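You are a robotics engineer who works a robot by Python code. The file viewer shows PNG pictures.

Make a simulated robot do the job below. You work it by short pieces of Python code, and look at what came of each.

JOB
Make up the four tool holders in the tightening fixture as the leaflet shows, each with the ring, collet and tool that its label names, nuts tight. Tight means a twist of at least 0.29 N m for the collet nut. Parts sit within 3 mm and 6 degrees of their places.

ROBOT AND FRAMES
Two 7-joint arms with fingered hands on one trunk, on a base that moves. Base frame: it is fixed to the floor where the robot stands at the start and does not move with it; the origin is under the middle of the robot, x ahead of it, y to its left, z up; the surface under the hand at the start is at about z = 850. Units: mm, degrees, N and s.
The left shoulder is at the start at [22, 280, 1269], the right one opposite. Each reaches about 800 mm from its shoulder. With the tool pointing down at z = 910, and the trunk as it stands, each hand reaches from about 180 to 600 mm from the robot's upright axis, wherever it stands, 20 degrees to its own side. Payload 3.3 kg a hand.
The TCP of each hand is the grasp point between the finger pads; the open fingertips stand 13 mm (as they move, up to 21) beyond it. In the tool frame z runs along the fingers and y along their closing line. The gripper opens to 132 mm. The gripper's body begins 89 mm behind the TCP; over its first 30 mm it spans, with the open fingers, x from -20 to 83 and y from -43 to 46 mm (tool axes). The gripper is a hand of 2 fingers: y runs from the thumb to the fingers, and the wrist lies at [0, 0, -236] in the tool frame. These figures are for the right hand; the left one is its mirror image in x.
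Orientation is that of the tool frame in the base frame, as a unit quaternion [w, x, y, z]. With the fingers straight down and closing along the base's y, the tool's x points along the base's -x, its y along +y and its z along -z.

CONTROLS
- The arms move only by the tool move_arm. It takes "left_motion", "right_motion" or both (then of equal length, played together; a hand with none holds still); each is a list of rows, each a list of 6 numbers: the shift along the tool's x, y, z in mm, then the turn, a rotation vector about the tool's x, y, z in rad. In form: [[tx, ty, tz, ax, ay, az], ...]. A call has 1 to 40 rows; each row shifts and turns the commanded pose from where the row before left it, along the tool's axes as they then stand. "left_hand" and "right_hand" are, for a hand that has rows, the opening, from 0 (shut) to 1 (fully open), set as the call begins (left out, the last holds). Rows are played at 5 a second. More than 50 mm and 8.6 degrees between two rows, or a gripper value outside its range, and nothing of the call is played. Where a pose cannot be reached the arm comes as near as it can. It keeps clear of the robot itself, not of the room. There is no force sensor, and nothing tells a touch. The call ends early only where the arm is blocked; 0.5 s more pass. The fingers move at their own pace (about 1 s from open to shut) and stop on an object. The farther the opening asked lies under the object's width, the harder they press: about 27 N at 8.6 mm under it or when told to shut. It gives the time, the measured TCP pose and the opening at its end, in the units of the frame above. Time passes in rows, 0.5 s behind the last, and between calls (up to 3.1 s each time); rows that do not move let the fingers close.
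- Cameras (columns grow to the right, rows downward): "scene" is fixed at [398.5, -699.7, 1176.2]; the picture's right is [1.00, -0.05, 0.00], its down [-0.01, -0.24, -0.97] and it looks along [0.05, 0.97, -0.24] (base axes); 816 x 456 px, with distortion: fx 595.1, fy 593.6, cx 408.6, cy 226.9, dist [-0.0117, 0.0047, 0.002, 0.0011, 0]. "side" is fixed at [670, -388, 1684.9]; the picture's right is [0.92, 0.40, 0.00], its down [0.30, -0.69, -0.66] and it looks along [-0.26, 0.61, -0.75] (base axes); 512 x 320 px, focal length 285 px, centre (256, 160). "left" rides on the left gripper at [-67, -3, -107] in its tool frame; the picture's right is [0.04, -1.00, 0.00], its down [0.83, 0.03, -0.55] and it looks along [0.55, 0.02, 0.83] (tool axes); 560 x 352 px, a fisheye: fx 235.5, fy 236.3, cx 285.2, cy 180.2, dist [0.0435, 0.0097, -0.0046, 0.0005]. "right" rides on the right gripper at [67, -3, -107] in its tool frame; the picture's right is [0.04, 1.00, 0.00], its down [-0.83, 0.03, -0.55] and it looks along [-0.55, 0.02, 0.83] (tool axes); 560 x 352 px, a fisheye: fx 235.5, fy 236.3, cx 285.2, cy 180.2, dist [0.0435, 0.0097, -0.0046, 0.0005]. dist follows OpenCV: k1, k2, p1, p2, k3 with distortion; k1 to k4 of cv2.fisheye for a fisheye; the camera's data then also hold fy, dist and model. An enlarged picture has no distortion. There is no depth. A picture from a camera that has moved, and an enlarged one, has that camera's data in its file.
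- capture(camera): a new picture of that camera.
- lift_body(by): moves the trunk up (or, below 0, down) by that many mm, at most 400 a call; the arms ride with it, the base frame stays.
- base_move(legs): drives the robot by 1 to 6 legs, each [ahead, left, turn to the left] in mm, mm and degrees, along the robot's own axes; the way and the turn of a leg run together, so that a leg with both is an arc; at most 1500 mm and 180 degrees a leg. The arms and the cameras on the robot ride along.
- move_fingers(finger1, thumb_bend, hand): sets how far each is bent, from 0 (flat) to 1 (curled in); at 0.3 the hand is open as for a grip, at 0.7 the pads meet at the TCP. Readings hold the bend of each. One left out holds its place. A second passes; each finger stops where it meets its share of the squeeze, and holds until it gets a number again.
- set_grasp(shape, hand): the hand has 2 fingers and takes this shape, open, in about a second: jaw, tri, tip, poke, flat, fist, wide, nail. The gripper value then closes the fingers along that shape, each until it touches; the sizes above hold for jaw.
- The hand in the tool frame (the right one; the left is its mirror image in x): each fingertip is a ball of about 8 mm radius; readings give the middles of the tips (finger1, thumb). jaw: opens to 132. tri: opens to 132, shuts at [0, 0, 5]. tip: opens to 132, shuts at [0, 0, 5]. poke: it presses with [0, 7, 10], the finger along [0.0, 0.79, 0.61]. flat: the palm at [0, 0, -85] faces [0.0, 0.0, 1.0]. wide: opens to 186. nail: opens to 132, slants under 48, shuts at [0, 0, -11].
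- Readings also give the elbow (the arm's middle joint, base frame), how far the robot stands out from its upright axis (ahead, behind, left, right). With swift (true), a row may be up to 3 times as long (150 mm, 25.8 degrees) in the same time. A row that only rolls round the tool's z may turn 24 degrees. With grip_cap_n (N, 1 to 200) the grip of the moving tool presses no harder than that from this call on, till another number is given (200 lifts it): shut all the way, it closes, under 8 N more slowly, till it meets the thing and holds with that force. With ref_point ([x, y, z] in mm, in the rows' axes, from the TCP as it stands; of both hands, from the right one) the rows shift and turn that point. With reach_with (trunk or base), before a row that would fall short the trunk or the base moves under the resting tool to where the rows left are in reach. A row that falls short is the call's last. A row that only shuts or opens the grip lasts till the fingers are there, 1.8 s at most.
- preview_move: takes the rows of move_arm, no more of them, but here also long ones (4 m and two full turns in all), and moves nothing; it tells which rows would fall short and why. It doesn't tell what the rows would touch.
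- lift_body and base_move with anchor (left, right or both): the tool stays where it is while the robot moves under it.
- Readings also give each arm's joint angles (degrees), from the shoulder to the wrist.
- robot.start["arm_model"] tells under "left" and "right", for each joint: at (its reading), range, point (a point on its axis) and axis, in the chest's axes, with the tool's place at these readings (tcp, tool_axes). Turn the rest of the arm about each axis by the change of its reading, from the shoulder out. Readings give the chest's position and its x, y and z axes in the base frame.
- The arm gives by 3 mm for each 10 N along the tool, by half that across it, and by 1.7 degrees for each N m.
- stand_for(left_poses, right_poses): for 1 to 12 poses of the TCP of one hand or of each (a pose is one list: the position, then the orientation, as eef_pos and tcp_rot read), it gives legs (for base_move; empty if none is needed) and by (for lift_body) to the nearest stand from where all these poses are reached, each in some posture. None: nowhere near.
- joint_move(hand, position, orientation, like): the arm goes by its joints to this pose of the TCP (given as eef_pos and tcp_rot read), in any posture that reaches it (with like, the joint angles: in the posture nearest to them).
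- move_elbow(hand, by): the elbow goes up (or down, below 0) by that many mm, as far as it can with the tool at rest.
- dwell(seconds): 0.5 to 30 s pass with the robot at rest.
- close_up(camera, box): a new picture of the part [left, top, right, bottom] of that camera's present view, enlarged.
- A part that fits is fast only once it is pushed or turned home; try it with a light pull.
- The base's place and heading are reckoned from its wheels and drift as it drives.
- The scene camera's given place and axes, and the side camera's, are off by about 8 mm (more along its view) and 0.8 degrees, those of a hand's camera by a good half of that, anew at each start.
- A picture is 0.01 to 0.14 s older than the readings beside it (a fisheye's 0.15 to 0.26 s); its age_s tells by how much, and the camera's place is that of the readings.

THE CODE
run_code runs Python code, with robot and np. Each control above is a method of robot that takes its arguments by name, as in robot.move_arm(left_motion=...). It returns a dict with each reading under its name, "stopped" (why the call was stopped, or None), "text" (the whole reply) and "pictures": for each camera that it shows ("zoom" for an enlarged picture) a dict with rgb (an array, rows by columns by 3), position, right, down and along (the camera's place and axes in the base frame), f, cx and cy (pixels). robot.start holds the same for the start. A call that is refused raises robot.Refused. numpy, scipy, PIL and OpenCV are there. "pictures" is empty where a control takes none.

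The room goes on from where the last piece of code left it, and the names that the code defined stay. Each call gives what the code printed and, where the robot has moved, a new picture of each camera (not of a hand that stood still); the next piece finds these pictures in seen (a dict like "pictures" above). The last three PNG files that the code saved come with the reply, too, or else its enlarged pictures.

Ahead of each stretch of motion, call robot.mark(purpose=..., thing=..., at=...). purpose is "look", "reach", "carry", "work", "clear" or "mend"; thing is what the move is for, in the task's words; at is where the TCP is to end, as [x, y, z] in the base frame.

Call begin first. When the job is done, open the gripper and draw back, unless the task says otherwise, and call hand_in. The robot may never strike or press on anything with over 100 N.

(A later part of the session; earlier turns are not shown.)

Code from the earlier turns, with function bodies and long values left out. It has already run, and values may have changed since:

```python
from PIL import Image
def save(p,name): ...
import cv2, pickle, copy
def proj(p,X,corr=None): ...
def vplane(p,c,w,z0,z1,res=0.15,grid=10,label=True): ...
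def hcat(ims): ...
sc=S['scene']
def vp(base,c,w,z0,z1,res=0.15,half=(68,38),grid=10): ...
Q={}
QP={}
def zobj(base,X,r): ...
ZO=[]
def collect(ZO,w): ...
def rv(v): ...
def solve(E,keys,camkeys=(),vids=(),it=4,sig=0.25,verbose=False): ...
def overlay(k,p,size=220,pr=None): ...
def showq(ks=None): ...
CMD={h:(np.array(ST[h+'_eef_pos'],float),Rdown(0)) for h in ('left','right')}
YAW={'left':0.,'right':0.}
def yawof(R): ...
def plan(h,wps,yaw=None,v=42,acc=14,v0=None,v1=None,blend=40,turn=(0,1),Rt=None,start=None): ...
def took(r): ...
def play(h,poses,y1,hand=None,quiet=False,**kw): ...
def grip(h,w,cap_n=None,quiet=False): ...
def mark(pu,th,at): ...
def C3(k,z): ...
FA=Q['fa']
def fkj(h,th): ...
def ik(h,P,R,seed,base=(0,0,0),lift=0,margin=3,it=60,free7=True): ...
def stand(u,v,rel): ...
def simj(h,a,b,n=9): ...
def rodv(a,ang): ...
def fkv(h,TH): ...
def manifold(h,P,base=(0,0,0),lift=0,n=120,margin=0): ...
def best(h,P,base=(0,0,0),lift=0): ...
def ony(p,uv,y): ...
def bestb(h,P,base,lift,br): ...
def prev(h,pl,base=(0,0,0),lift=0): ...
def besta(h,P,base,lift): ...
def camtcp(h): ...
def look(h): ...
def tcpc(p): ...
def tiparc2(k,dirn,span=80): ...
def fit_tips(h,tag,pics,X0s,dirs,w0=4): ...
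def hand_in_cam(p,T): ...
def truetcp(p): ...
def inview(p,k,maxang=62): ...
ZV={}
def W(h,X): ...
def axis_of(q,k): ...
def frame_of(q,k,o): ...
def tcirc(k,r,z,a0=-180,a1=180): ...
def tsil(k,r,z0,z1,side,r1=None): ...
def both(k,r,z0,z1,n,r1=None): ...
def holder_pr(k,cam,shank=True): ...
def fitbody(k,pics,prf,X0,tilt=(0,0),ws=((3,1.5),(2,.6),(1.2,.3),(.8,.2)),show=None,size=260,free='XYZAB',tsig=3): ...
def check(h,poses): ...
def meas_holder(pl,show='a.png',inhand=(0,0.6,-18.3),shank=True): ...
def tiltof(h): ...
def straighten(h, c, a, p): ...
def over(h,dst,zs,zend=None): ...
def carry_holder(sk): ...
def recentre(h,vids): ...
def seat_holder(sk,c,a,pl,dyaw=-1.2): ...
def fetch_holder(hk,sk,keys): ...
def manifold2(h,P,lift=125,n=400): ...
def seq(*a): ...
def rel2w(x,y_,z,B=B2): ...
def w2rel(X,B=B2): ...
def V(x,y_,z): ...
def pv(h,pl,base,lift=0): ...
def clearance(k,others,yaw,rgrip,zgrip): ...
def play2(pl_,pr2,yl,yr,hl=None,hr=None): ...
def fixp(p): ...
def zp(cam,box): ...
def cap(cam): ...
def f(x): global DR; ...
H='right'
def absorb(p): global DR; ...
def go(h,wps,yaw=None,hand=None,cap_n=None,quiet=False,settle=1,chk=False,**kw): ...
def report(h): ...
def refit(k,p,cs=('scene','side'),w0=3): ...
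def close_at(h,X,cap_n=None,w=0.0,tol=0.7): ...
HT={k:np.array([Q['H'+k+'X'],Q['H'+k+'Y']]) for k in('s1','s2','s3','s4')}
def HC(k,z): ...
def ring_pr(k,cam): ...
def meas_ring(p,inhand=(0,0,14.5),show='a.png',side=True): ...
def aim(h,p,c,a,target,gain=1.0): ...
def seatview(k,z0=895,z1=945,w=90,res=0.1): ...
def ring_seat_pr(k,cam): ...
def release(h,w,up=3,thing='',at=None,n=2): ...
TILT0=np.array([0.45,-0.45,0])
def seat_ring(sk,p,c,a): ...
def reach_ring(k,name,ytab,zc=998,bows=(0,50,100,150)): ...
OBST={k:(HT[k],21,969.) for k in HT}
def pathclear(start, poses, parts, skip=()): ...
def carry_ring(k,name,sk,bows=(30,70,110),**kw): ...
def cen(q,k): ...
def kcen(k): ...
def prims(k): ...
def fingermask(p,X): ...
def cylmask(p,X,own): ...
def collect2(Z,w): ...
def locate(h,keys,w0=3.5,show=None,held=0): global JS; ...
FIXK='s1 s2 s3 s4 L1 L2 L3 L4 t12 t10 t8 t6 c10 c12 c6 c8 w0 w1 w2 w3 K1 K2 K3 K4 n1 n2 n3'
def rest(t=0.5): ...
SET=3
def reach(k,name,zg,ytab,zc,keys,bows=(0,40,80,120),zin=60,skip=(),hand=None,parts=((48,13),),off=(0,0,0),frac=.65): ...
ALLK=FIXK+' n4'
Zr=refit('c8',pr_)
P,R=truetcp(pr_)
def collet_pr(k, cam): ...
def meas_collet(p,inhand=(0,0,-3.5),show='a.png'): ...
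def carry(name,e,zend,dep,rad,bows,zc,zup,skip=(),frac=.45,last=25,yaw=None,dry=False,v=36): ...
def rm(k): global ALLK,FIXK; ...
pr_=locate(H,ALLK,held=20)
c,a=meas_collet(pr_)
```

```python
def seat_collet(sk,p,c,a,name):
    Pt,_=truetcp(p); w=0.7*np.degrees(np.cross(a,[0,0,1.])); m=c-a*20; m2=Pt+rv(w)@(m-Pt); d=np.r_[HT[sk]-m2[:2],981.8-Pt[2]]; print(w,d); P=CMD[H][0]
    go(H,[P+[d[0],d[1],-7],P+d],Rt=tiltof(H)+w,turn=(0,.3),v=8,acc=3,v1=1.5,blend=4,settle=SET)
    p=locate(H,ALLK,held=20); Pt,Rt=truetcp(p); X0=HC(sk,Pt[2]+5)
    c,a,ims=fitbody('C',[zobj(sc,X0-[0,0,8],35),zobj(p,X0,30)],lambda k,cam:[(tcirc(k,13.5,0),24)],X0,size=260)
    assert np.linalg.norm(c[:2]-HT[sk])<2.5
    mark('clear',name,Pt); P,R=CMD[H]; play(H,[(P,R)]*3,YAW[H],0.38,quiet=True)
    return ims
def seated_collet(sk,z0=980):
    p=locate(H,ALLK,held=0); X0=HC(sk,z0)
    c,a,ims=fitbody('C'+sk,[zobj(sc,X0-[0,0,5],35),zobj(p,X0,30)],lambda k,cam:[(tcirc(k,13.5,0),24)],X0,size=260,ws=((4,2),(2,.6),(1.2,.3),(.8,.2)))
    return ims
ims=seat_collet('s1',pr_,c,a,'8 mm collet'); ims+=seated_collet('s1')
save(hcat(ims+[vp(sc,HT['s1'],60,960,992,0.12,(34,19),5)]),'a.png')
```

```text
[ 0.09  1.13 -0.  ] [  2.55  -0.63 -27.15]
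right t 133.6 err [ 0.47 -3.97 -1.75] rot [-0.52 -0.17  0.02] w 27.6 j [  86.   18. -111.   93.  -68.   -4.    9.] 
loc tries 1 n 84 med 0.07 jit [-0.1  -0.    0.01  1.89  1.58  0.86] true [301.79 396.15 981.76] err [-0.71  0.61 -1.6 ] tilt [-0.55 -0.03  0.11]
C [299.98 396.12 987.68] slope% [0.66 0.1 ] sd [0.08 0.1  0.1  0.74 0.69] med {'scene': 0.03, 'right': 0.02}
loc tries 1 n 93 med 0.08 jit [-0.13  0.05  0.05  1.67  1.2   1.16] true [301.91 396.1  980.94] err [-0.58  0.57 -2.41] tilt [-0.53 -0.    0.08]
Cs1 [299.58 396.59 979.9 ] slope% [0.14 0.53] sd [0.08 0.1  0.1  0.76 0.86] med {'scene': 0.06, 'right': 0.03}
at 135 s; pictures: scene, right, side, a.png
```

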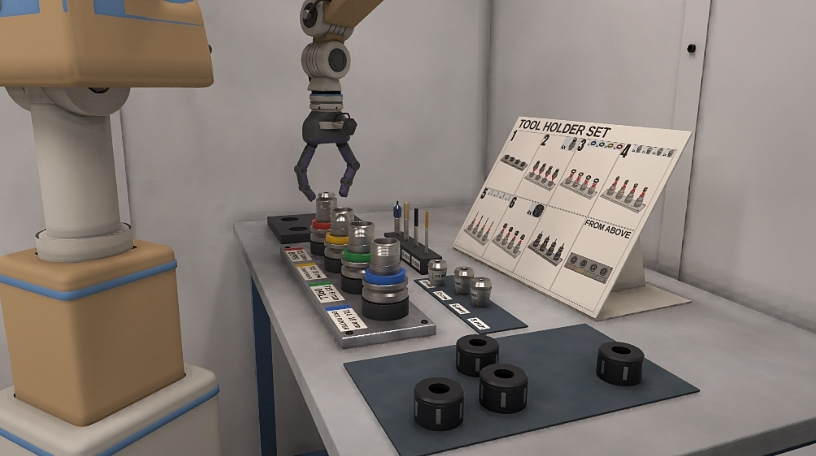

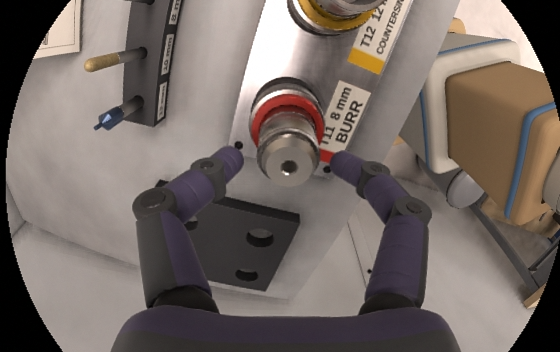

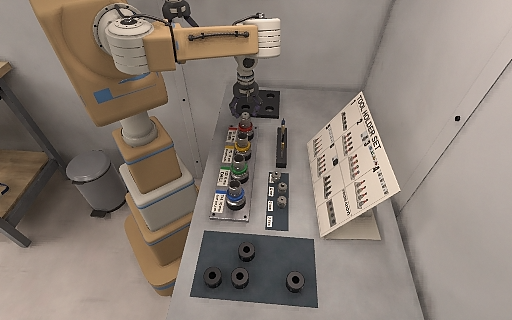

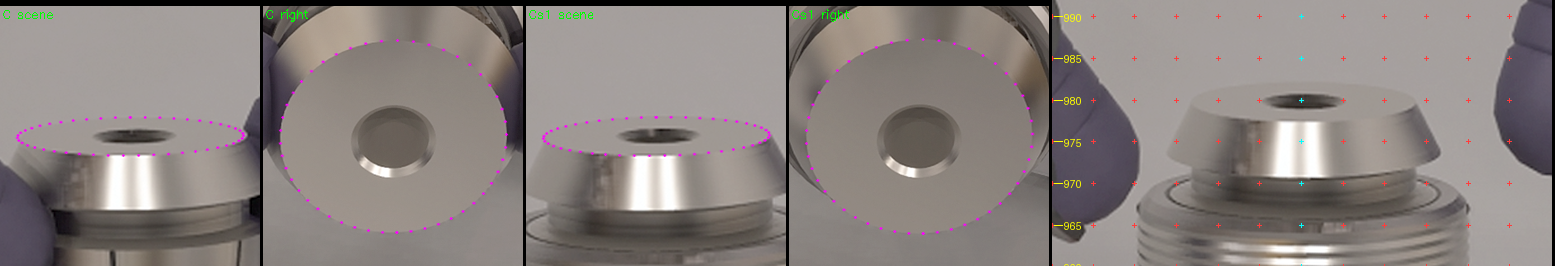

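```python
CT={}
_prims3=prims
def prims(k):
    if k[0]=='K' and 's'+k[1] in CT:
        c_=CT['s'+k[1]]
        def g(q,o,t): b=t*2*np.pi*.97; return c_+13.5*np.c_[np.cos(b),np.sin(b),0*b]
        return [(g,22)]
    return _prims3(k)
_kcen1=kcen
def kcen(k):
    if k[0]=='K' and 's'+k[1] in CT: return CT['s'+k[1]],24
    return _kcen1(k)
def note_collet(sk):
    CT[sk]=np.array([Q['C'+sk+a] for a in 'XYZ']); OBST[sk]=(HT[sk],20,980.)
note_collet('s1')
def do_collet(k,sk,name,ytab=105,bows=(30,0,60,90)):
    p=reach(k,name,890.3,ytab,1008,ALLK,off=(0.3,.7,.2),zin=85,frac=.7)
    refit(k,p); P,R=truetcp(p); d=R.T@(C3(k,890.3)-P); print(cen(Q,k),'off',d); assert np.linalg.norm(d)<5
    close_at(H,C3(k,890.3),tol=1.3); rm(k)
    carry(name,HC(sk,1011)+[.8,-.8,0],982,37,17,bows,1020,75)
    p=locate(H,ALLK,held=20); c,a=meas_collet(p,(0,0,-4.5)); print(HT[sk]); return p,c,a
pr_,c,a=do_collet('c12','s2','12 mm collet')
```

```text
bow 0 (14.8, 's1')
right t 139.3 err [ 1.35 -4.07 -1.5 ] rot [-0.36  0.14  0.12] w 51.6 j [  76.   59. -122.   84.  -46.   -3.  -40.] 
loc tries 1 n 100 med 0.04 jit [-0.04  0.15 -0.01  1.92  0.93  1.95] true [531.57 196.69 889.88] err [-0.53  0.32 -0.62] tilt [-0.36  0.35  0.13]
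[531.81 195.76] off [ 0.91  0.33 -0.42]
right t 141.1 err [ 1.35 -4.07 -2.  ] rot [-0.36  0.14  0.12] w 28.5 j [  76.   59. -122.   84.  -46.   -4.  -40.] 
bow 30 (5.0, 's2')
right t 144.4 err [-0.02 -4.23 -0.5 ] rot [-0.36  0.14  0.12] w 28.4 j [  90.   38. -111.  122.  -72.  -11.   16.] 
loc tries 1 n 167 med 0.06 jit [-0.12  0.03  0.06  2.14  1.93  1.03] true [ 335.07  291.57 1010.19] err [-0.83 -0.07 -0.81] tilt [-0.24  0.32  0.12]
C [ 334.88  290.29 1015.12] slope% [-0.61  1.31] sd [0.06 0.08 0.09 0.35 0.82] med {'scene': 0.29, 'right': 0.05}
in hand [ 0.95  0.85 -4.93] [-0.02 -0.01 -1.  ] bottom [335.12 289.76 975.12]
[335.09 292.44]
at 144 s; pictures: scene, right, side, a.png
```

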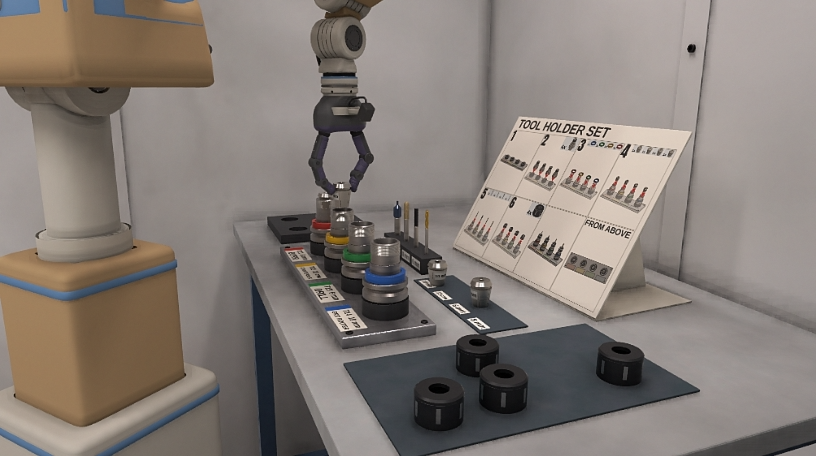

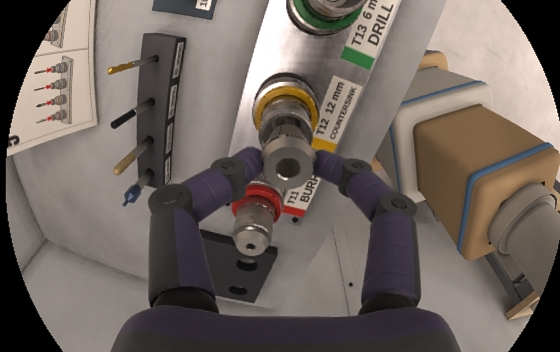

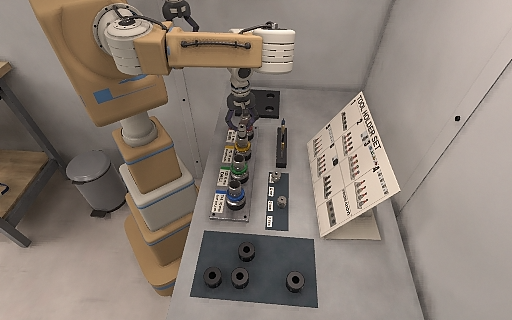

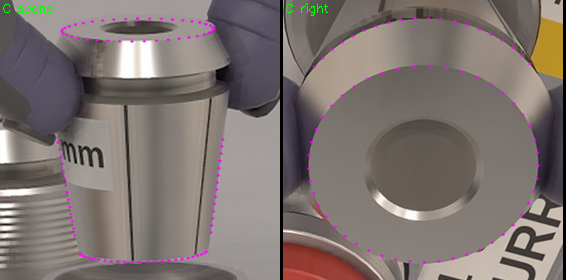

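```python
ims=seat_collet('s2',pr_,c,a,'12 mm collet'); ims+=seated_collet('s2'); note_collet('s2')
assert abs(CT['s2'][2]-980)<1
pr_,c,a=do_collet('c6','s3','6 mm collet')
save(hcat(ims[2:]+[np.array(Image.open('a.png'))]),'a.png')
```

```text
[ 0.52  0.24 -0.  ] [  0.16   2.28 -28.39]
right t 146.3 err [ 0.54 -4.52  0.09] rot [-0.32 -0.02  0.12] w 28.5 j [  86.   37. -112.  118.  -69.  -15.   12.] 
loc tries 1 n 161 med 0.08 jit [-0.15  0.05 -0.05  2.26  0.85  2.21] true [335.8  294.24 982.46] err [-0.25  0.32 -0.14] tilt [-0.31  0.21  0.12]
C [335.76 292.71 987.92] slope% [ 0.03 -1.91] sd [0.07 0.09 0.07 0.61 0.6 ] med {'scene': 0.03, 'right': 0.03}
loc tries 1 n 191 med 0.08 jit [-0.23  0.08 -0.    1.71  0.43  0.29] true [335.89 294.13 981.42] err [-0.16  0.21 -1.19] tilt [-0.21  0.2   0.11]
Cs2 [335.58 292.44 980.08] slope% [-0.09  0.45] sd [0.08 0.09 0.08 0.71 0.61] med {'scene': 0.04, 'right': 0.02}
bow 0 (14.8, 's2')
right t 151.0 err [ 1.24 -3.29 -0.2 ] rot [-0.26  0.08  0.12] w 51.0 j [  75.   67. -123.   85.  -43.   -3.  -47.] 
loc tries 1 n 72 med 0.06 jit [0.1  0.2  0.07 2.27 1.78 1.16] true [549.57 141.67 889.53] err [-0.64 -0.18 -0.97] tilt [-0.4   0.28  0.1 ]
[549.79 141.15] off [ 0.56  0.1  -0.77]
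right t 152.7 err [ 1.24 -3.39 -0.6 ] rot [-0.26  0.08  0.12] w 26.7 j [  75.   67. -123.   85.  -43.   -3.  -47.] 
bow 30 (5.0, 's3')
right t 156.3 err [ 0.42 -2.52  0.6 ] rot [-0.26  0.08  0.12] w 25.7 j [  92.   60. -117.  137.  -72.  -18.    8.] 
loc tries 1 n 230 med 0.08 jit [-0.14  0.09  0.06  1.26  1.56  2.05] true [ 370.96  188.16 1010.51] err [-0.62  0.91 -0.49] tilt [-0.26  0.28  0.17]
C [ 370.09  186.64 1015.73] slope% [-0.2  -1.23] sd [0.06 0.08 0.09 0.36 0.84] med {'scene': 0.15, 'right': 0.03}
in hand [ 0.77  1.55 -5.23] [ 0.01  0.   -1.  ] bottom [370.17 187.13 975.73]
[370.77 188.05]
at 156 s; pictures: scene, right, side, a.png
```

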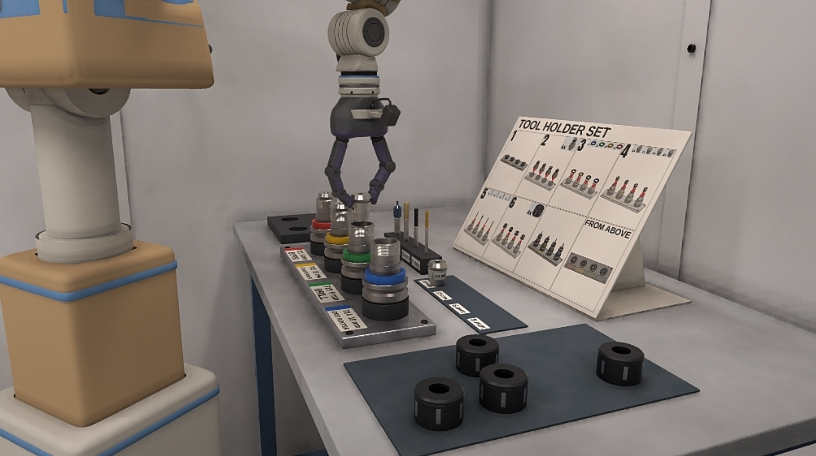

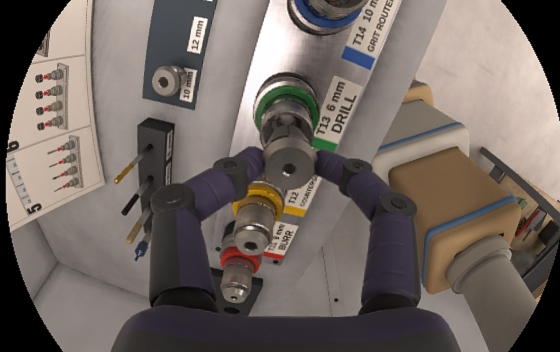

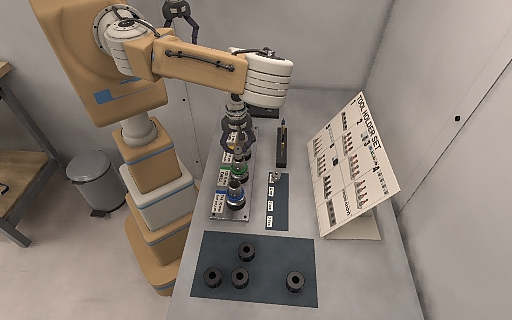

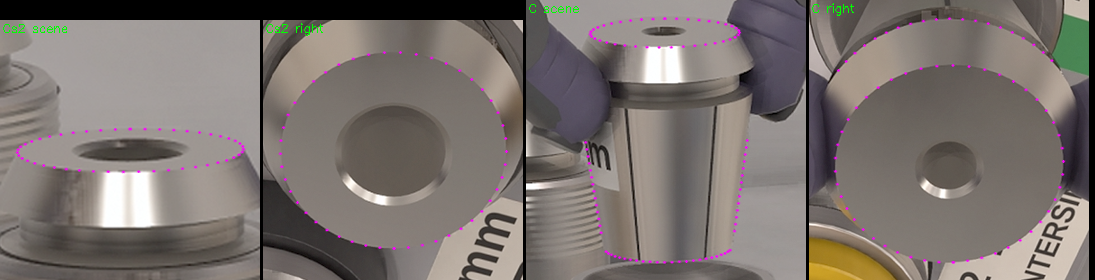

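```python
ims=seat_collet('s3',pr_,c,a,'6 mm collet'); ims+=seated_collet('s3'); note_collet('s3')
assert abs(CT['s3'][2]-980)<1
pr_,c,a=do_collet('c10','s4','10 mm collet',bows=(0,20,40))
save(hcat(ims[2:]+[np.array(Image.open('a.png'))]),'a.png')
```

```text
[-0.49  0.08  0.  ] [  0.66   1.3  -28.71]
right t 158.4 err [ 0.15 -3.92 -0.29] rot [-0.22  0.12  0.12] w 25.7 j [  86.   59. -118.  132.  -68.  -22.    3.] 
loc tries 1 n 206 med 0.09 jit [-0.19  0.11 -0.05  1.15  2.14  1.43] true [371.03 189.6  981.95] err [-1.21  1.05 -0.35] tilt [-0.18  0.26  0.11]
C [370.38 187.92 987.69] slope% [-0.77 -1.67] sd [0.08 0.1  0.11 0.9  0.85] med {'scene': 0.19, 'right': 0.06}
loc tries 1 n 209 med 0.09 jit [-0.2   0.13 -0.04  1.04  1.57  0.98] true [371.54 189.06 982.39] err [-0.7   0.51  0.1 ] tilt [-0.2   0.27  0.1 ]
Cs3 [370.28 187.69 980.17] slope% [-0.25  0.04] sd [0.07 0.09 0.08 0.73 0.61] med {'scene': 0.03, 'right': 0.04}
bow 0 (12.1, 's3')
right t 162.5 err [ 0.28 -3.83 -1.9 ] rot [-0.46  0.19  0.02] w 50.8 j [  76.   53. -118.   87.  -50.   -7.  -31.] 
loc tries 1 n 96 med 0.11 jit [-0.18 -0.04  0.16  1.1  -0.18  0.72] true [493.58 237.46 889.96] err [-0.31 -0.37 -0.54] tilt [-0.35  0.44 -0.05]
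[493.82 237.08] off [ 0.44  0.01 -0.34]
right t 164.1 err [ 0.26 -6.03 -2.8 ] rot [-0.46  0.19  0.02] w 28.0 j [  76.   53. -118.   87.  -50.   -7.  -31.] 
bow 0 (5.0, 's4')
right t 167.2 err [ 0.55 -3.29  0.4 ] rot [-0.46  0.19  0.02] w 27.8 j [  89.   91. -115.  141.  -73.  -20.  -19.] 
loc tries 1 n 213 med 0.07 jit [-0.09  0.12 -0.06  1.81  1.84  1.65] true [ 406.11   83.86 1011.46] err [-0.74  0.71  0.46] tilt [-0.44  0.37  0.12]
C [ 406.97   82.84 1017.07] slope% [ 1.09 -1.11] sd [0.06 0.08 0.07 0.3  0.68] med {'scene': 0.03, 'right': 0.07}
in hand [ 1.33 -0.15 -5.62] [ 0.02 -0.   -1.  ] bottom [406.54  83.28 977.08]
[406.05  83.95]
at 167 s; pictures: scene, right, side, a.png
```

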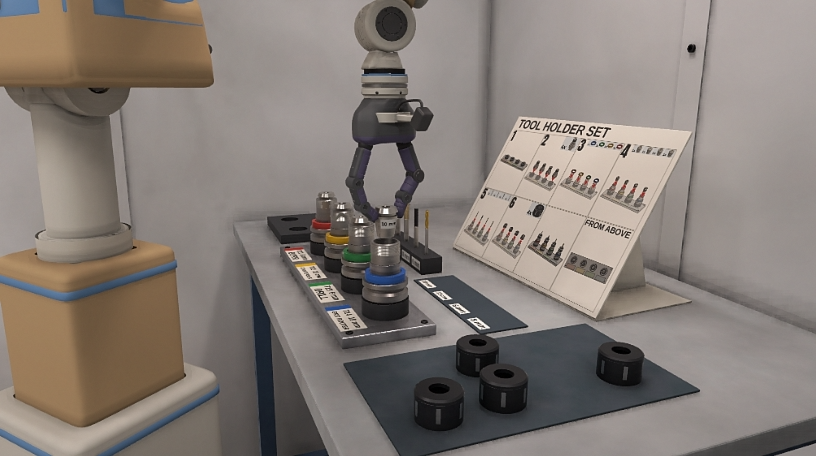

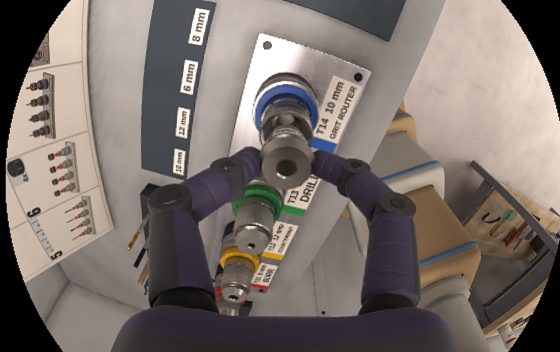

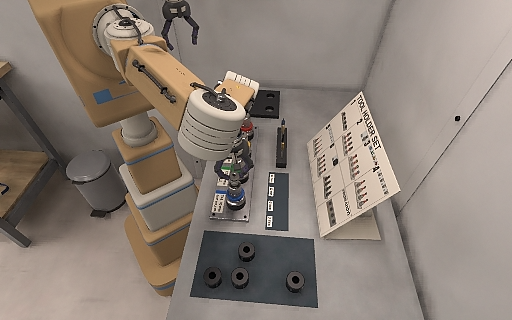

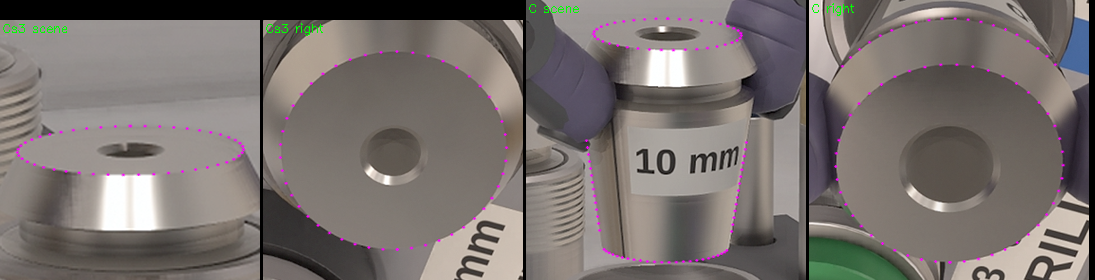

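```python
ims=seat_collet('s4',pr_,c,a,'10 mm collet'); ims+=seated_collet('s4'); note_collet('s4')
TOP={'t12':949.5,'t10':958,'t8':954,'t6':961.5}
ims2=[vp(sc,cen(Q,k),30,872,968,0.2) for k in TOP]
save(hcat(ims[2:]+ims2),'a.png')
y=FA+105
for lf in (0,-30):
    print(lf,'t12',pv('right',seq(('c10',1010),('t12',1000),('t12',930),('t12',1000),('s2',1072),('s2',1005)),(0,0,0),lf))
print('t8',pv('right',seq(('c10',1010),('t8',1000),('t8',930),('t8',1000),('s1',1072),('s1',1005),('t6',1000),('t6',930),('t6',1000),('s3',1072),('s3',1005)),(0,0,0),0))
for lf in (30,50,70):
    print(lf,'t10',pv('right',seq(('c10',1010),('t10',1000),('t10',930),('t10',1000),('c10',1072),('s4',1072),('s4',1005)),(0,0,0),lf))
```

```text
[-0.44 -0.44  0.  ] [ -0.82   1.   -29.66]
right t 169.1 err [-0.24 -4.08  1.16] rot [-0.18  0.33  0.12] w 27.7 j [  84.   87. -119.  136.  -64.  -26.  -23.] 
loc tries 1 n 191 med 0.06 jit [-0.06  0.01 -0.01  0.92  1.13  2.32] true [405.31  85.01 982.23] err [-0.72  0.86  0.89] tilt [-0.12  0.43  0.1 ]
C [406.02  84.   987.78] slope% [ 0.32 -1.45] sd [0.07 0.08 0.07 0.63 0.5 ] med {'scene': 0.03, 'right': 0.03}
loc tries 1 n 174 med 0.07 jit [-0.11  0.1   0.04  0.78  1.72  0.77] true [404.96  85.37 981.68] err [-1.08  1.22  0.34] tilt [-0.08  0.41  0.1 ]
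Cs4 [405.9   84.02 980.23] slope% [-0.19  0.14] sd [0.06 0.08 0.07 0.63 0.47] med {'scene': 0.01, 'right': 0.03}
0 t12 ok
-30 t12 ok
t8 ok
30 t10 ok
50 t10 ok
70 t10 ok
at 171 s; pictures: scene, right, side, a.png
```

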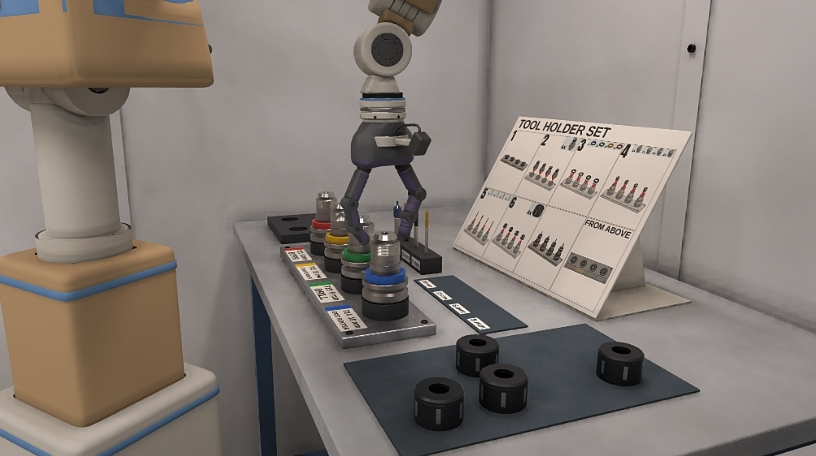

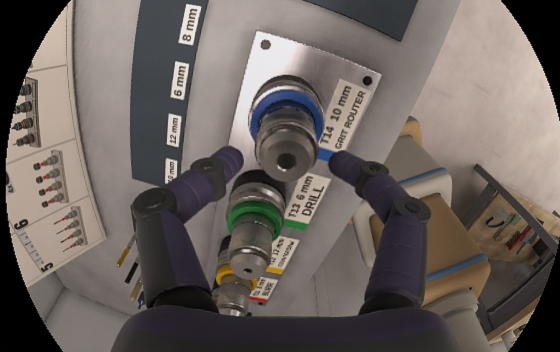

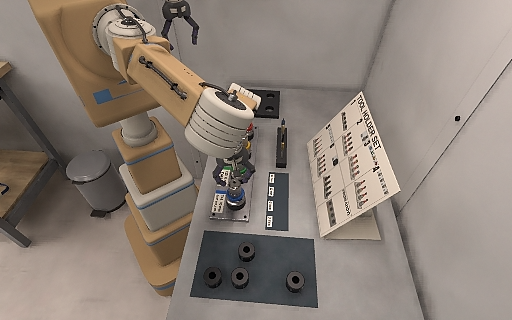

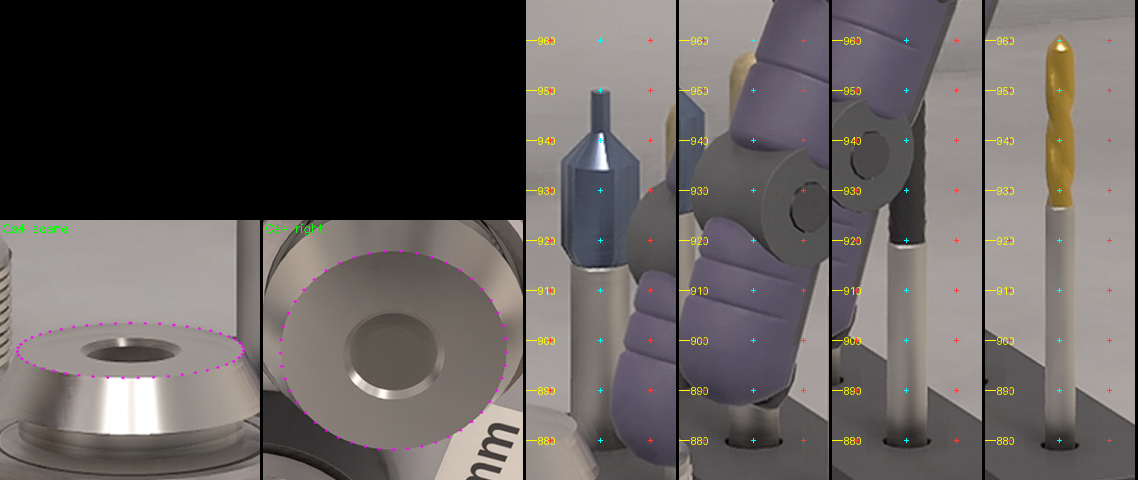

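```python
QP.pop('t6y',None)
Zt=[(k,p) for k,p in ZO if k[0]=='t']+[(k,p) for v,(Z,E) in ZV.items() if v.startswith('right') and int(v[5:])>30 for k,p in Z if k[0]=='t']
print(len(Zt)); showq([k+a for k in TOP for a in 'xy'])
for w,sg in ((3,1.5),(1.5,.5),(.8,.2)): E=collect(Zt,w); solve(E,[k+a for k in TOP for a in 'xy'],sig=sg,verbose=True)
showq([k+a for k in TOP for a in 'xy'])
for k in TOP: OBST[k]=(cen(Q,k),8 if k=='t12' else 5,TOP[k])
for lf in (0,15,30):
    print(lf,'t12',pv('right',seq(('c10',1010),('t12',1000),('t12',930),('t12',1000),('s2',1072),('s2',1005)),(0,0,0),lf))
    print(lf,'t10',pv('right',seq(('c10',1010),('t10',1000),('t10',930),('t10',1000),('c10',1072),('s4',1072),('s4',1005)),(0,0,0),lf))
save(np.zeros((8,8,3),np.uint8),'a.png')
```

```text
76
{'t12x': 433.93, 't12y': 468.71, 't10x': 449.98, 't10y': 421.31, 't8x': 466.03, 't8y': 373.97, 't6x': 482.18, 't6y': 328.99}
n 1108 median 0.164
n 1092 median 0.112
n 1077 median 0.088
{'t12x': 433.91, 't12y': 468.71, 't10x': 449.99, 't10y': 421.3, 't8x': 466.07, 't8y': 374.04, 't6x': 482.05, 't6y': 326.5}
0 t12 ok
0 t10  row 6 (row 6: joint 3, 4, 5 at its end (1 is at the shoulder); short by 27.0 mm and 0.0 degrees;
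15 t12 ok
15 t10  row 6 (row 6: joint 4, 5 at its end (1 is at the shoulder); short by 18.0 mm and 0.0 degrees; an
30 t12  row 3 (row 3: joint 3 at its end (1 is at the shoulder); short by 9.0 mm and 0.0 degrees; anothe
30 t10 ok
at 171 s; pictures: scene, side, a.png
```

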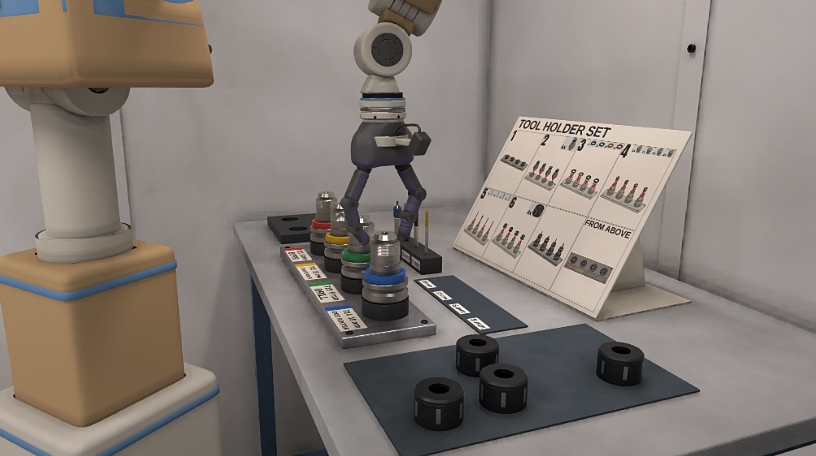

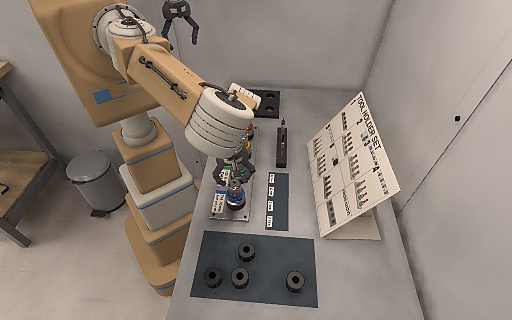

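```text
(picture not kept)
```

```python
def tool_pr_rack(k):
    r=int(k[1:])/2
    return lambda kk,cam: both(kk,r,33,60,10)
def at_tool(k,name,zg=933.5,zc=1008,**kw):
    p=reach(k,name,zg,105,zc,ALLK,off=(0.3,.3,.6),zin=60,frac=.7,**kw); P,R=truetcp(p)
    X0=C3(k,851); c,a,ims=fitbody('T',[zobj(sc,X0+[0,0,60],50),zobj(p,X0+[0,0,55],45)],lambda kk,cam:tool_pr_rack(k)(kk,cam)+([(tcirc(kk,int(k[1:])/2+.9,29.5,-60,60),8)] if cam=='right' else []),X0,free='XYAB',tsig=.5,size=300)
    g=c+a*(zg-5-851); d=R.T@(g+[0,0,5]-P); print('grip at',g,'off',d,'list',cen(Q,k))
    save(hcat(ims+[vp(sc,cen(Q,k),80,900,970,.2),cv2.resize(zobj(p,P,35)['rgb'],(350,350))]),'a.png'); return p,g+[0,0,5]
pr_,g=at_tool('t12','countersink',hand=0.27)
```

```text
bow 0 (14.7, 's4')
right t 174.5 err [-0.76 -1.34 -3.3 ] rot [-0.55  0.5   0.02] w 35.4 j [  77.   -0. -132.   24.  -57.   30.  -27.] 
loc tries 1 n 119 med 0.08 jit [-0.16  0.13  0.01  1.16  1.64  1.43] true [433.67 472.1  931.14] err [-0.54  3.08 -2.96] tilt [-0.47  0.71  0.06]
T [434.05 468.34 851.  ] slope% [-0.11 -0.03] sd [0.17 0.19 0.37 0.44] med {'scene': 0.04, 'right': 0.12}
grip at [433.96 468.31 928.5 ] off [ 3.3   1.87 -2.36] list [433.91 468.71]
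at 174 s; pictures: scene, right, side, a.png
```

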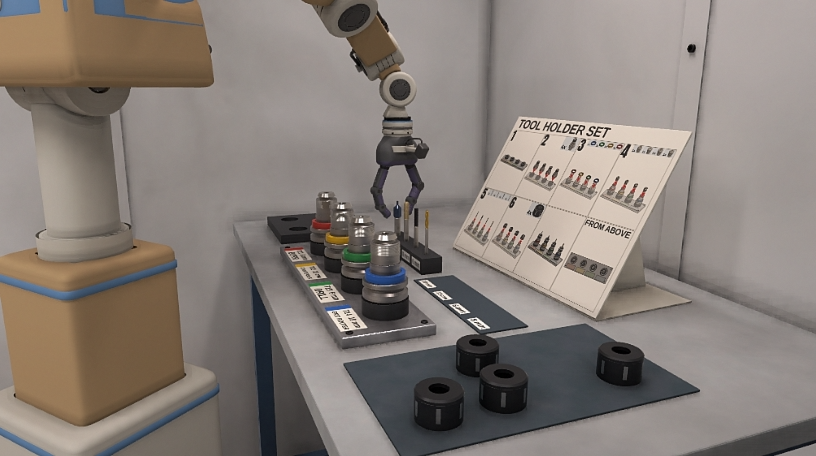

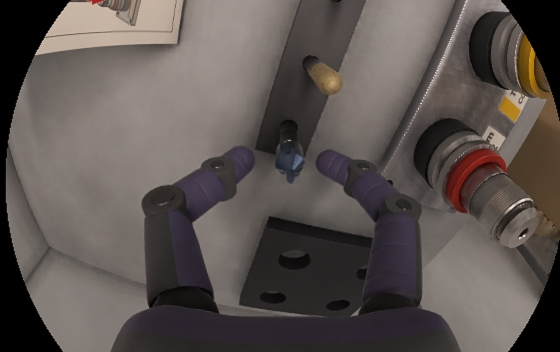

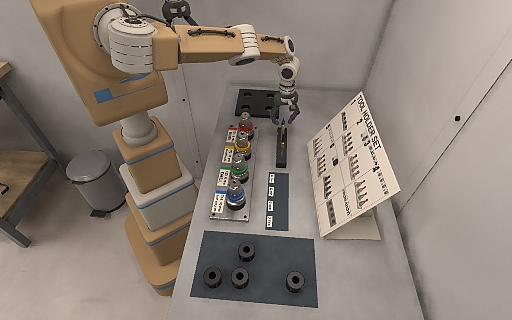

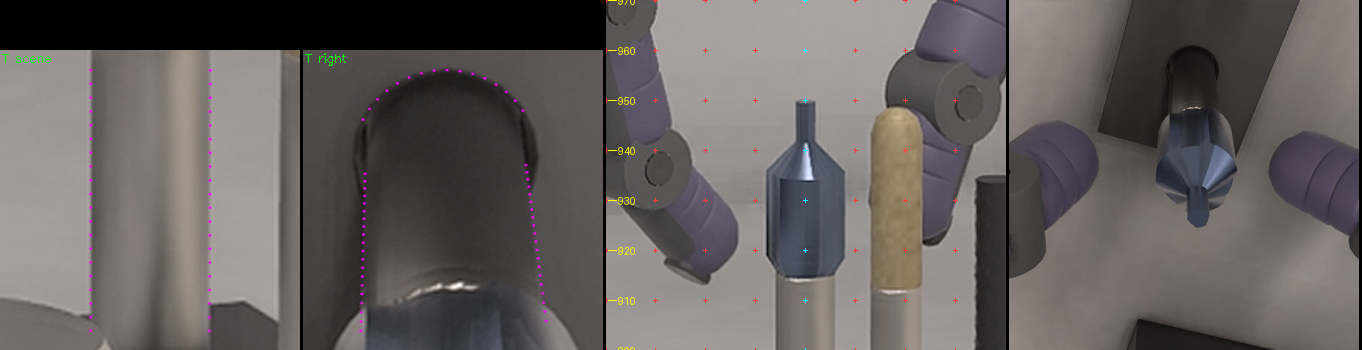

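```python
def nudge(d,settle=SET,**kw):
    P,R=CMD[H]; n=max(1,int(np.ceil(np.linalg.norm(d)/3)))
    play(H,[(P+np.array(d)*(i+1)/n,R) for i in range(n)]+[(P+d,R)]*settle,YAW[H],quiet=True,**kw)
g[2]=933
nudge(g-truetcp(pr_)[0]); pr_=locate(H,' '.join(x for x in ALLK.split() if x!='t12')); P,R=truetcp(pr_); print('off',R.T@(g-P))
save(hcat([vp(sc,cen(Q,'t12'),80,900,970,.2),cv2.resize(zobj(pr_,P,35)['rgb'],(350,350))]),'a.png')
```

```text
loc tries 1 n 111 med 0.08 jit [-0.1   0.15  0.01  0.99  0.14  3.27] true [434.21 468.74 932.81] err [-0.29  3.51 -3.15] tilt [-0.45  0.72  0.06]
off [ 0.22  0.44 -0.19]
at 176 s; pictures: scene, right, side, a.png
```

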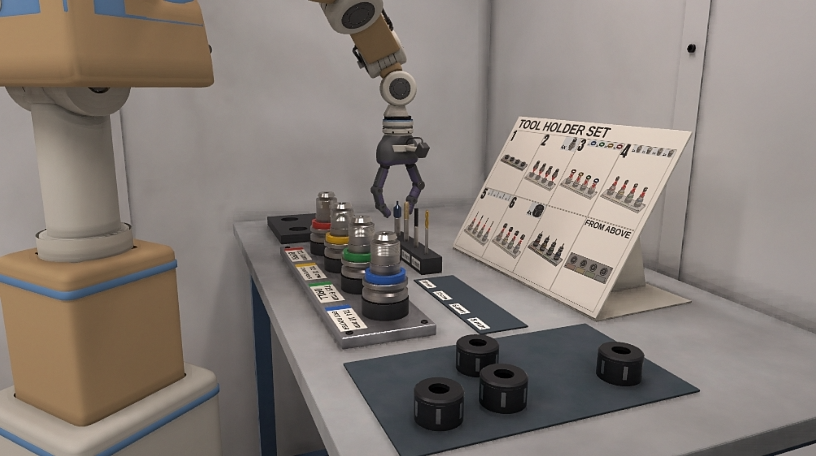

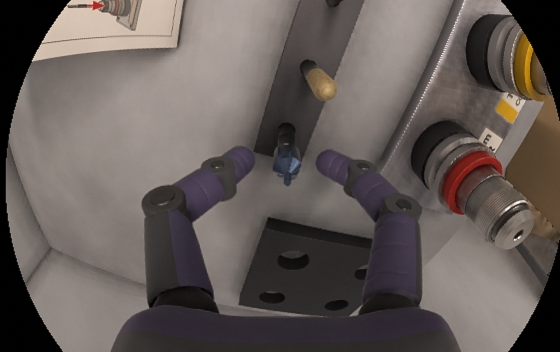

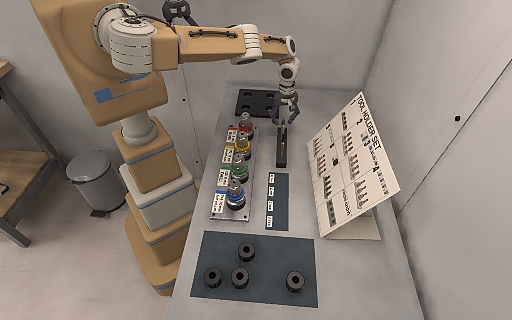

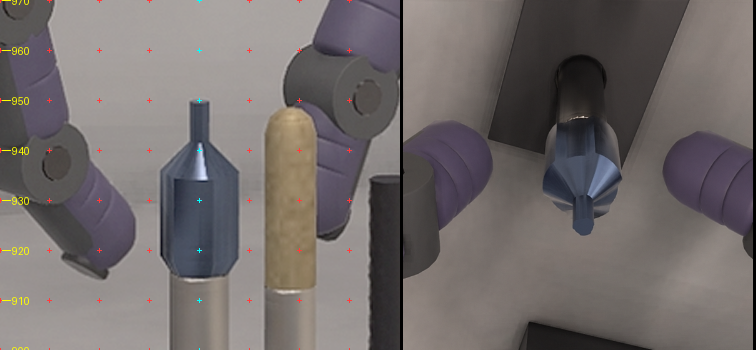

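```python
def tool_pr(r,L):
    # origin: middle of the shank's lower end
    def f(k,cam):
        if cam in('left','right'): return both(k,r,3,L,12)+[(tcirc(k,r,0.5,-65,65),10)]
        return both(k,r,3,L,12)+[(tcirc(k,r-.4,0,-60,60),8)]
    return f
SHANK={'t12':58,'t10':62,'t8':62,'t6':62}
def meas_tool(k,sk,p,X0=None,tilt=(0,0),show='a.png',wide=True):
    r=int(k[1:])/2; Pt,Rt=truetcp(p)
    if X0 is None: X0=Pt+Rt@np.array([0,0,82.])
    ps_=zp('scene',[*(proj(sc,X0+[0,0,28])[0]-[50,28]),*(proj(sc,X0+[0,0,28])[0]+[50,28])]); ph=zobj(p,X0+[0,0,22],36)
    ws=((5,2.5),(3,1.2),(1.5,.5),(.8,.2),(.5,.15)) if wide else ((1.5,.6),(.8,.2),(.5,.15))
    c,a,ims=fitbody('T',[ps_,ph],tool_pr(r,SHANK[k]),X0,tilt,ws=ws,size=330,tsig=8)
    cc,ca,ims2=fitbody('C'+sk,[ps_,ph],lambda kk,cam:[(tcirc(kk,13.5,0,-130,130),24)],CT[sk],size=330,free='XYZ',ws=((1.5,.6),(.8,.2)))
    print('in hand',Rt.T@(c-Pt),'tip - bore',c-cc)
    save(hcat([ims[0],ims[1],vplane(ps_,cc,34,974,996,0.07,5),cv2.resize(zobj(p,cc,20)['rgb'],(330,330))]),show); return c,a,cc
grip(H,0.0,cap_n=18); rm('t12')
carry('countersink',np.r_[CT['s2'][:2],1068]+[.8,-.3,0],1020,84,7,(0,20,-20),1076,125,frac=.4,last=20,v=30)
pr_=locate(H,ALLK,held=14); c,a,cc=meas_tool('t12','s2',pr_)
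```

```text
right t 177.3 err [ 0.71 -1.87 -3.86] rot [-0.55  0.5   0.02] w 12.0 j [  78.    2. -128.   27.  -59.   26.  -28.] 
bow 0 (4.0, 's2')
right t 180.9 err [ 0.31 -3.54 -2.6 ] rot [-0.4   0.55  0.02] w 11.3 j [ 104.   38. -115.  127.  -70.   -1.   21.] 
loc tries 1 n 186 med 0.04 jit [-0.28  0.07 -0.05  1.32 -0.1   1.35] true [ 336.35  293.06 1066.04] err [-0.03  0.92 -1.96] tilt [-0.2   0.61  0.07]
T [335.79 294.95 979.51] slope% [ 1.31 -3.81] sd [0.08 0.08 0.09 0.24 0.33] med {'scene': 0.2, 'right': 0.04}
Cs2 [335.51 292.56 980.07] slope% [0. 0.] sd [0.07 0.09 0.07] med {'scene': 0.03, 'right': 0.03}
in hand [-1.44 -0.58 86.54] tip - bore [ 0.27  2.39 -0.56]
at 181 s; pictures: scene, right, side, a.png
```

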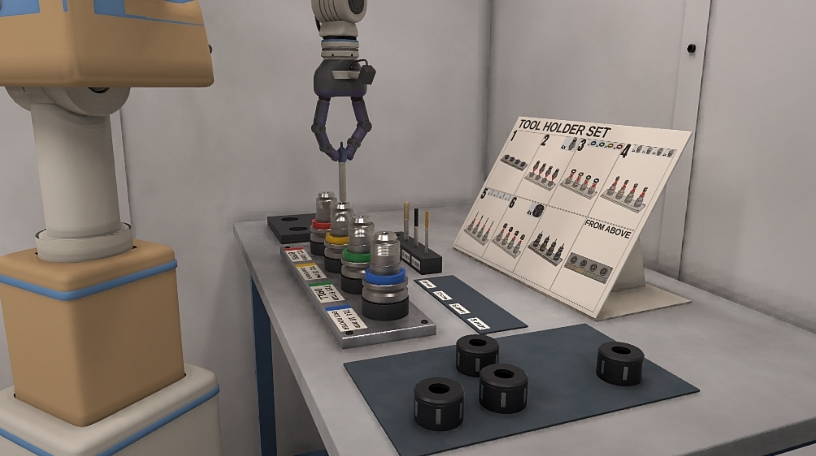

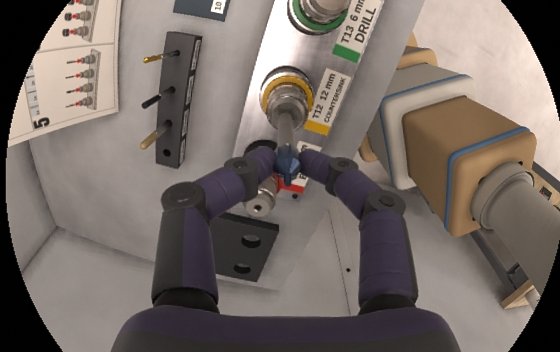

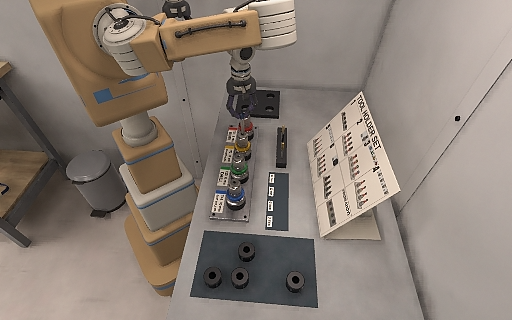

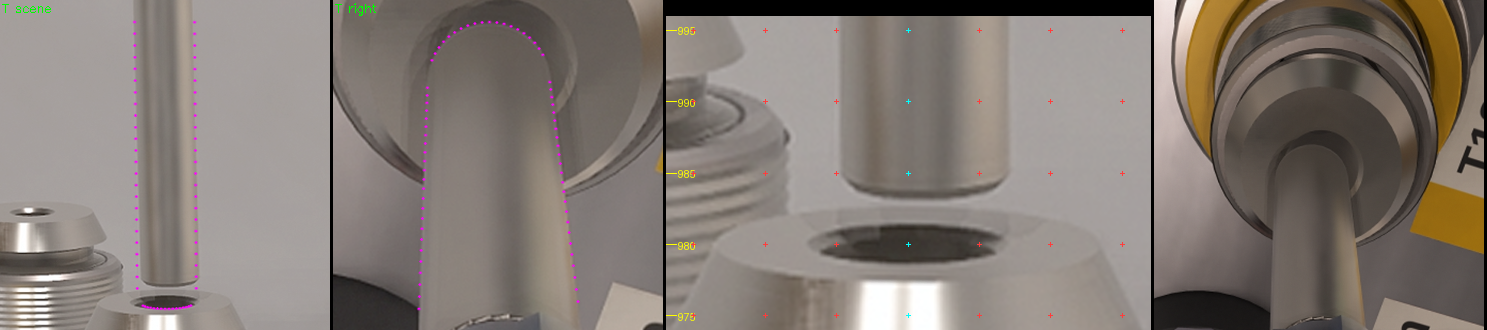

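```python
def tool_pr(r,L):
    def f(k,cam):
        if cam in('left','right'): return both(k,r,3,L,12)+[(tcirc(k,r,1.0,-65,65),10)]
        return both(k,r,3,L,12)+[(tcirc(k,r-1,0,-55,55),8)]
    return f
def meas_tool(k,sk,p,X0=None,tilt=(0,0),show='a.png'):
    r=int(k[1:])/2; Pt,Rt=truetcp(p)
    if X0 is None: X0=Pt+Rt@np.array([0,0,81.7])
    m=proj(sc,X0+[0,0,28])[0]; ps_=zp('scene',[*(m-[50,28]),*(m+[50,28])]); ph=zobj(p,X0+[0,0,22],36)
    import io,contextlib
    with contextlib.redirect_stdout(io.StringIO()):
        # first the two flanks only, then with the end
        c,a,_=fitbody('T',[ps_,ph],lambda kk,cam:both(kk,r,6,SHANK[k],12),X0,tilt,ws=((min(r*.8,3),1.5),(1.5,.6),(.8,.2)),free='XYAB',tsig=4)
    c,a,ims=fitbody('T',[ps_,ph],tool_pr(r,SHANK[k]),c,(Q['TA'],Q['TB']),ws=((1.8,.8),(1.2,.4),(.8,.2),(.5,.15)),size=330,tsig=8)
    cc,ca,ims2=fitbody('C'+sk,[ps_,ph],lambda kk,cam:[(tcirc(kk,13.5,0,-130,130),24)],CT[sk],size=330,free='XYZ',ws=((1.5,.6),(.8,.2)))
    print('in hand',Rt.T@(c-Pt),'tip - bore',c-cc)
    save(hcat([ims[0],ims[1],vplane(ps_,cc,34,974,996,0.07,5),cv2.resize(zobj(p,cc,20)['rgb'],(330,330))]),show); return c,a,cc
c,a,cc=meas_tool('t12','s2',pr_)
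```

```text
T [336.72 293.65 984.1 ] slope% [-0.66 -1.28] sd [0.06 0.08 0.08 0.21 0.31] med {'scene': 0.1, 'right': 0.03}
Cs2 [335.58 292.51 980.19] slope% [0. 0.] sd [0.07 0.08 0.08] med {'scene': 0.04, 'right': 0.03}
in hand [ 0.14 -0.63 81.94] tip - bore [1.13 1.14 3.91]
at 181 s; pictures: a.png
```

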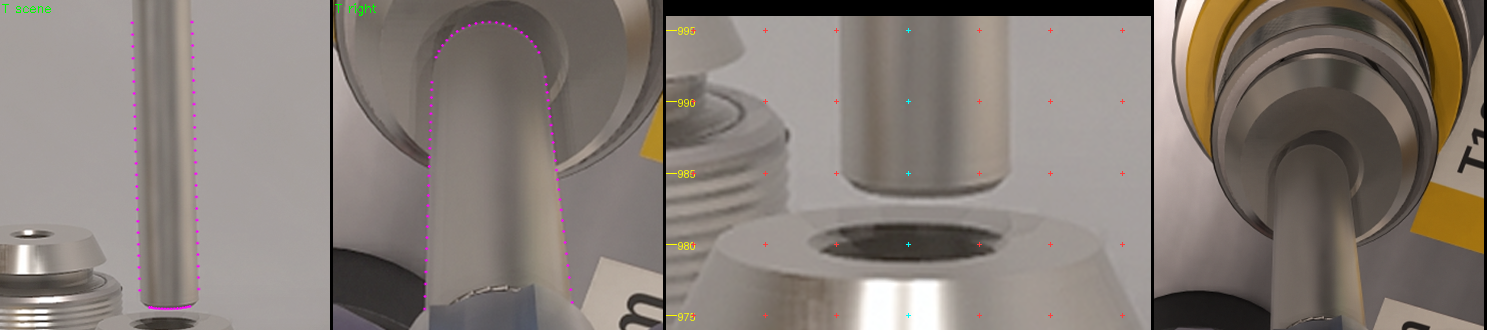

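```python
def feed(p,c,a,cc,depth,gain=0.8,v=5):
    w,d=aim(H,p,c,a,cc,gain); print(w,d); P=CMD[H][0]
    poses,y1=plan(H,[P+[d[0],d[1],-0.8]],Rt=tiltof(H)+w,v=3,acc=3); poses=poses+[poses[-1]]
    p2,y1=plan(H,[P+d+[0,0,-depth]],v=v,acc=.8,v0=1.5,v1=2,start=poses[-1])
    play(H,poses+p2+[p2[-1]]*SET,YAW[H])
    p=locate(H,ALLK,held=14); return p
def toolview(sk,z0=975,z1=1075,w=70,res=.2): return vp(sc,CT[sk][:2],w,z0,z1,res,(60,34))
pr_=feed(pr_,c,a,cc,36)
save(hcat([toolview('s2'),cv2.resize(zobj(pr_,CT['s2']+[0,0,20],35)['rgb'],(500,500))]),'a.png')
```

```text
[-0.59  0.3   0.  ] [-0.71 -0.3  -3.91]
right t 184.2 err [ 1.11 -2.84 -1.19] rot [-0.47  0.22  0.12] w 11.3 j [  99.   36. -119.  123.  -66.   -6.   18.] 
loc tries 1 n 168 med 0.06 jit [-0.22  0.03  0.01  1.49 -0.01  0.96] true [ 335.39  292.83 1026.51] err [-0.28  0.98 -1.58] tilt [-0.22  0.44  0.05]
at 184 s; pictures: scene, right, side, a.png
```

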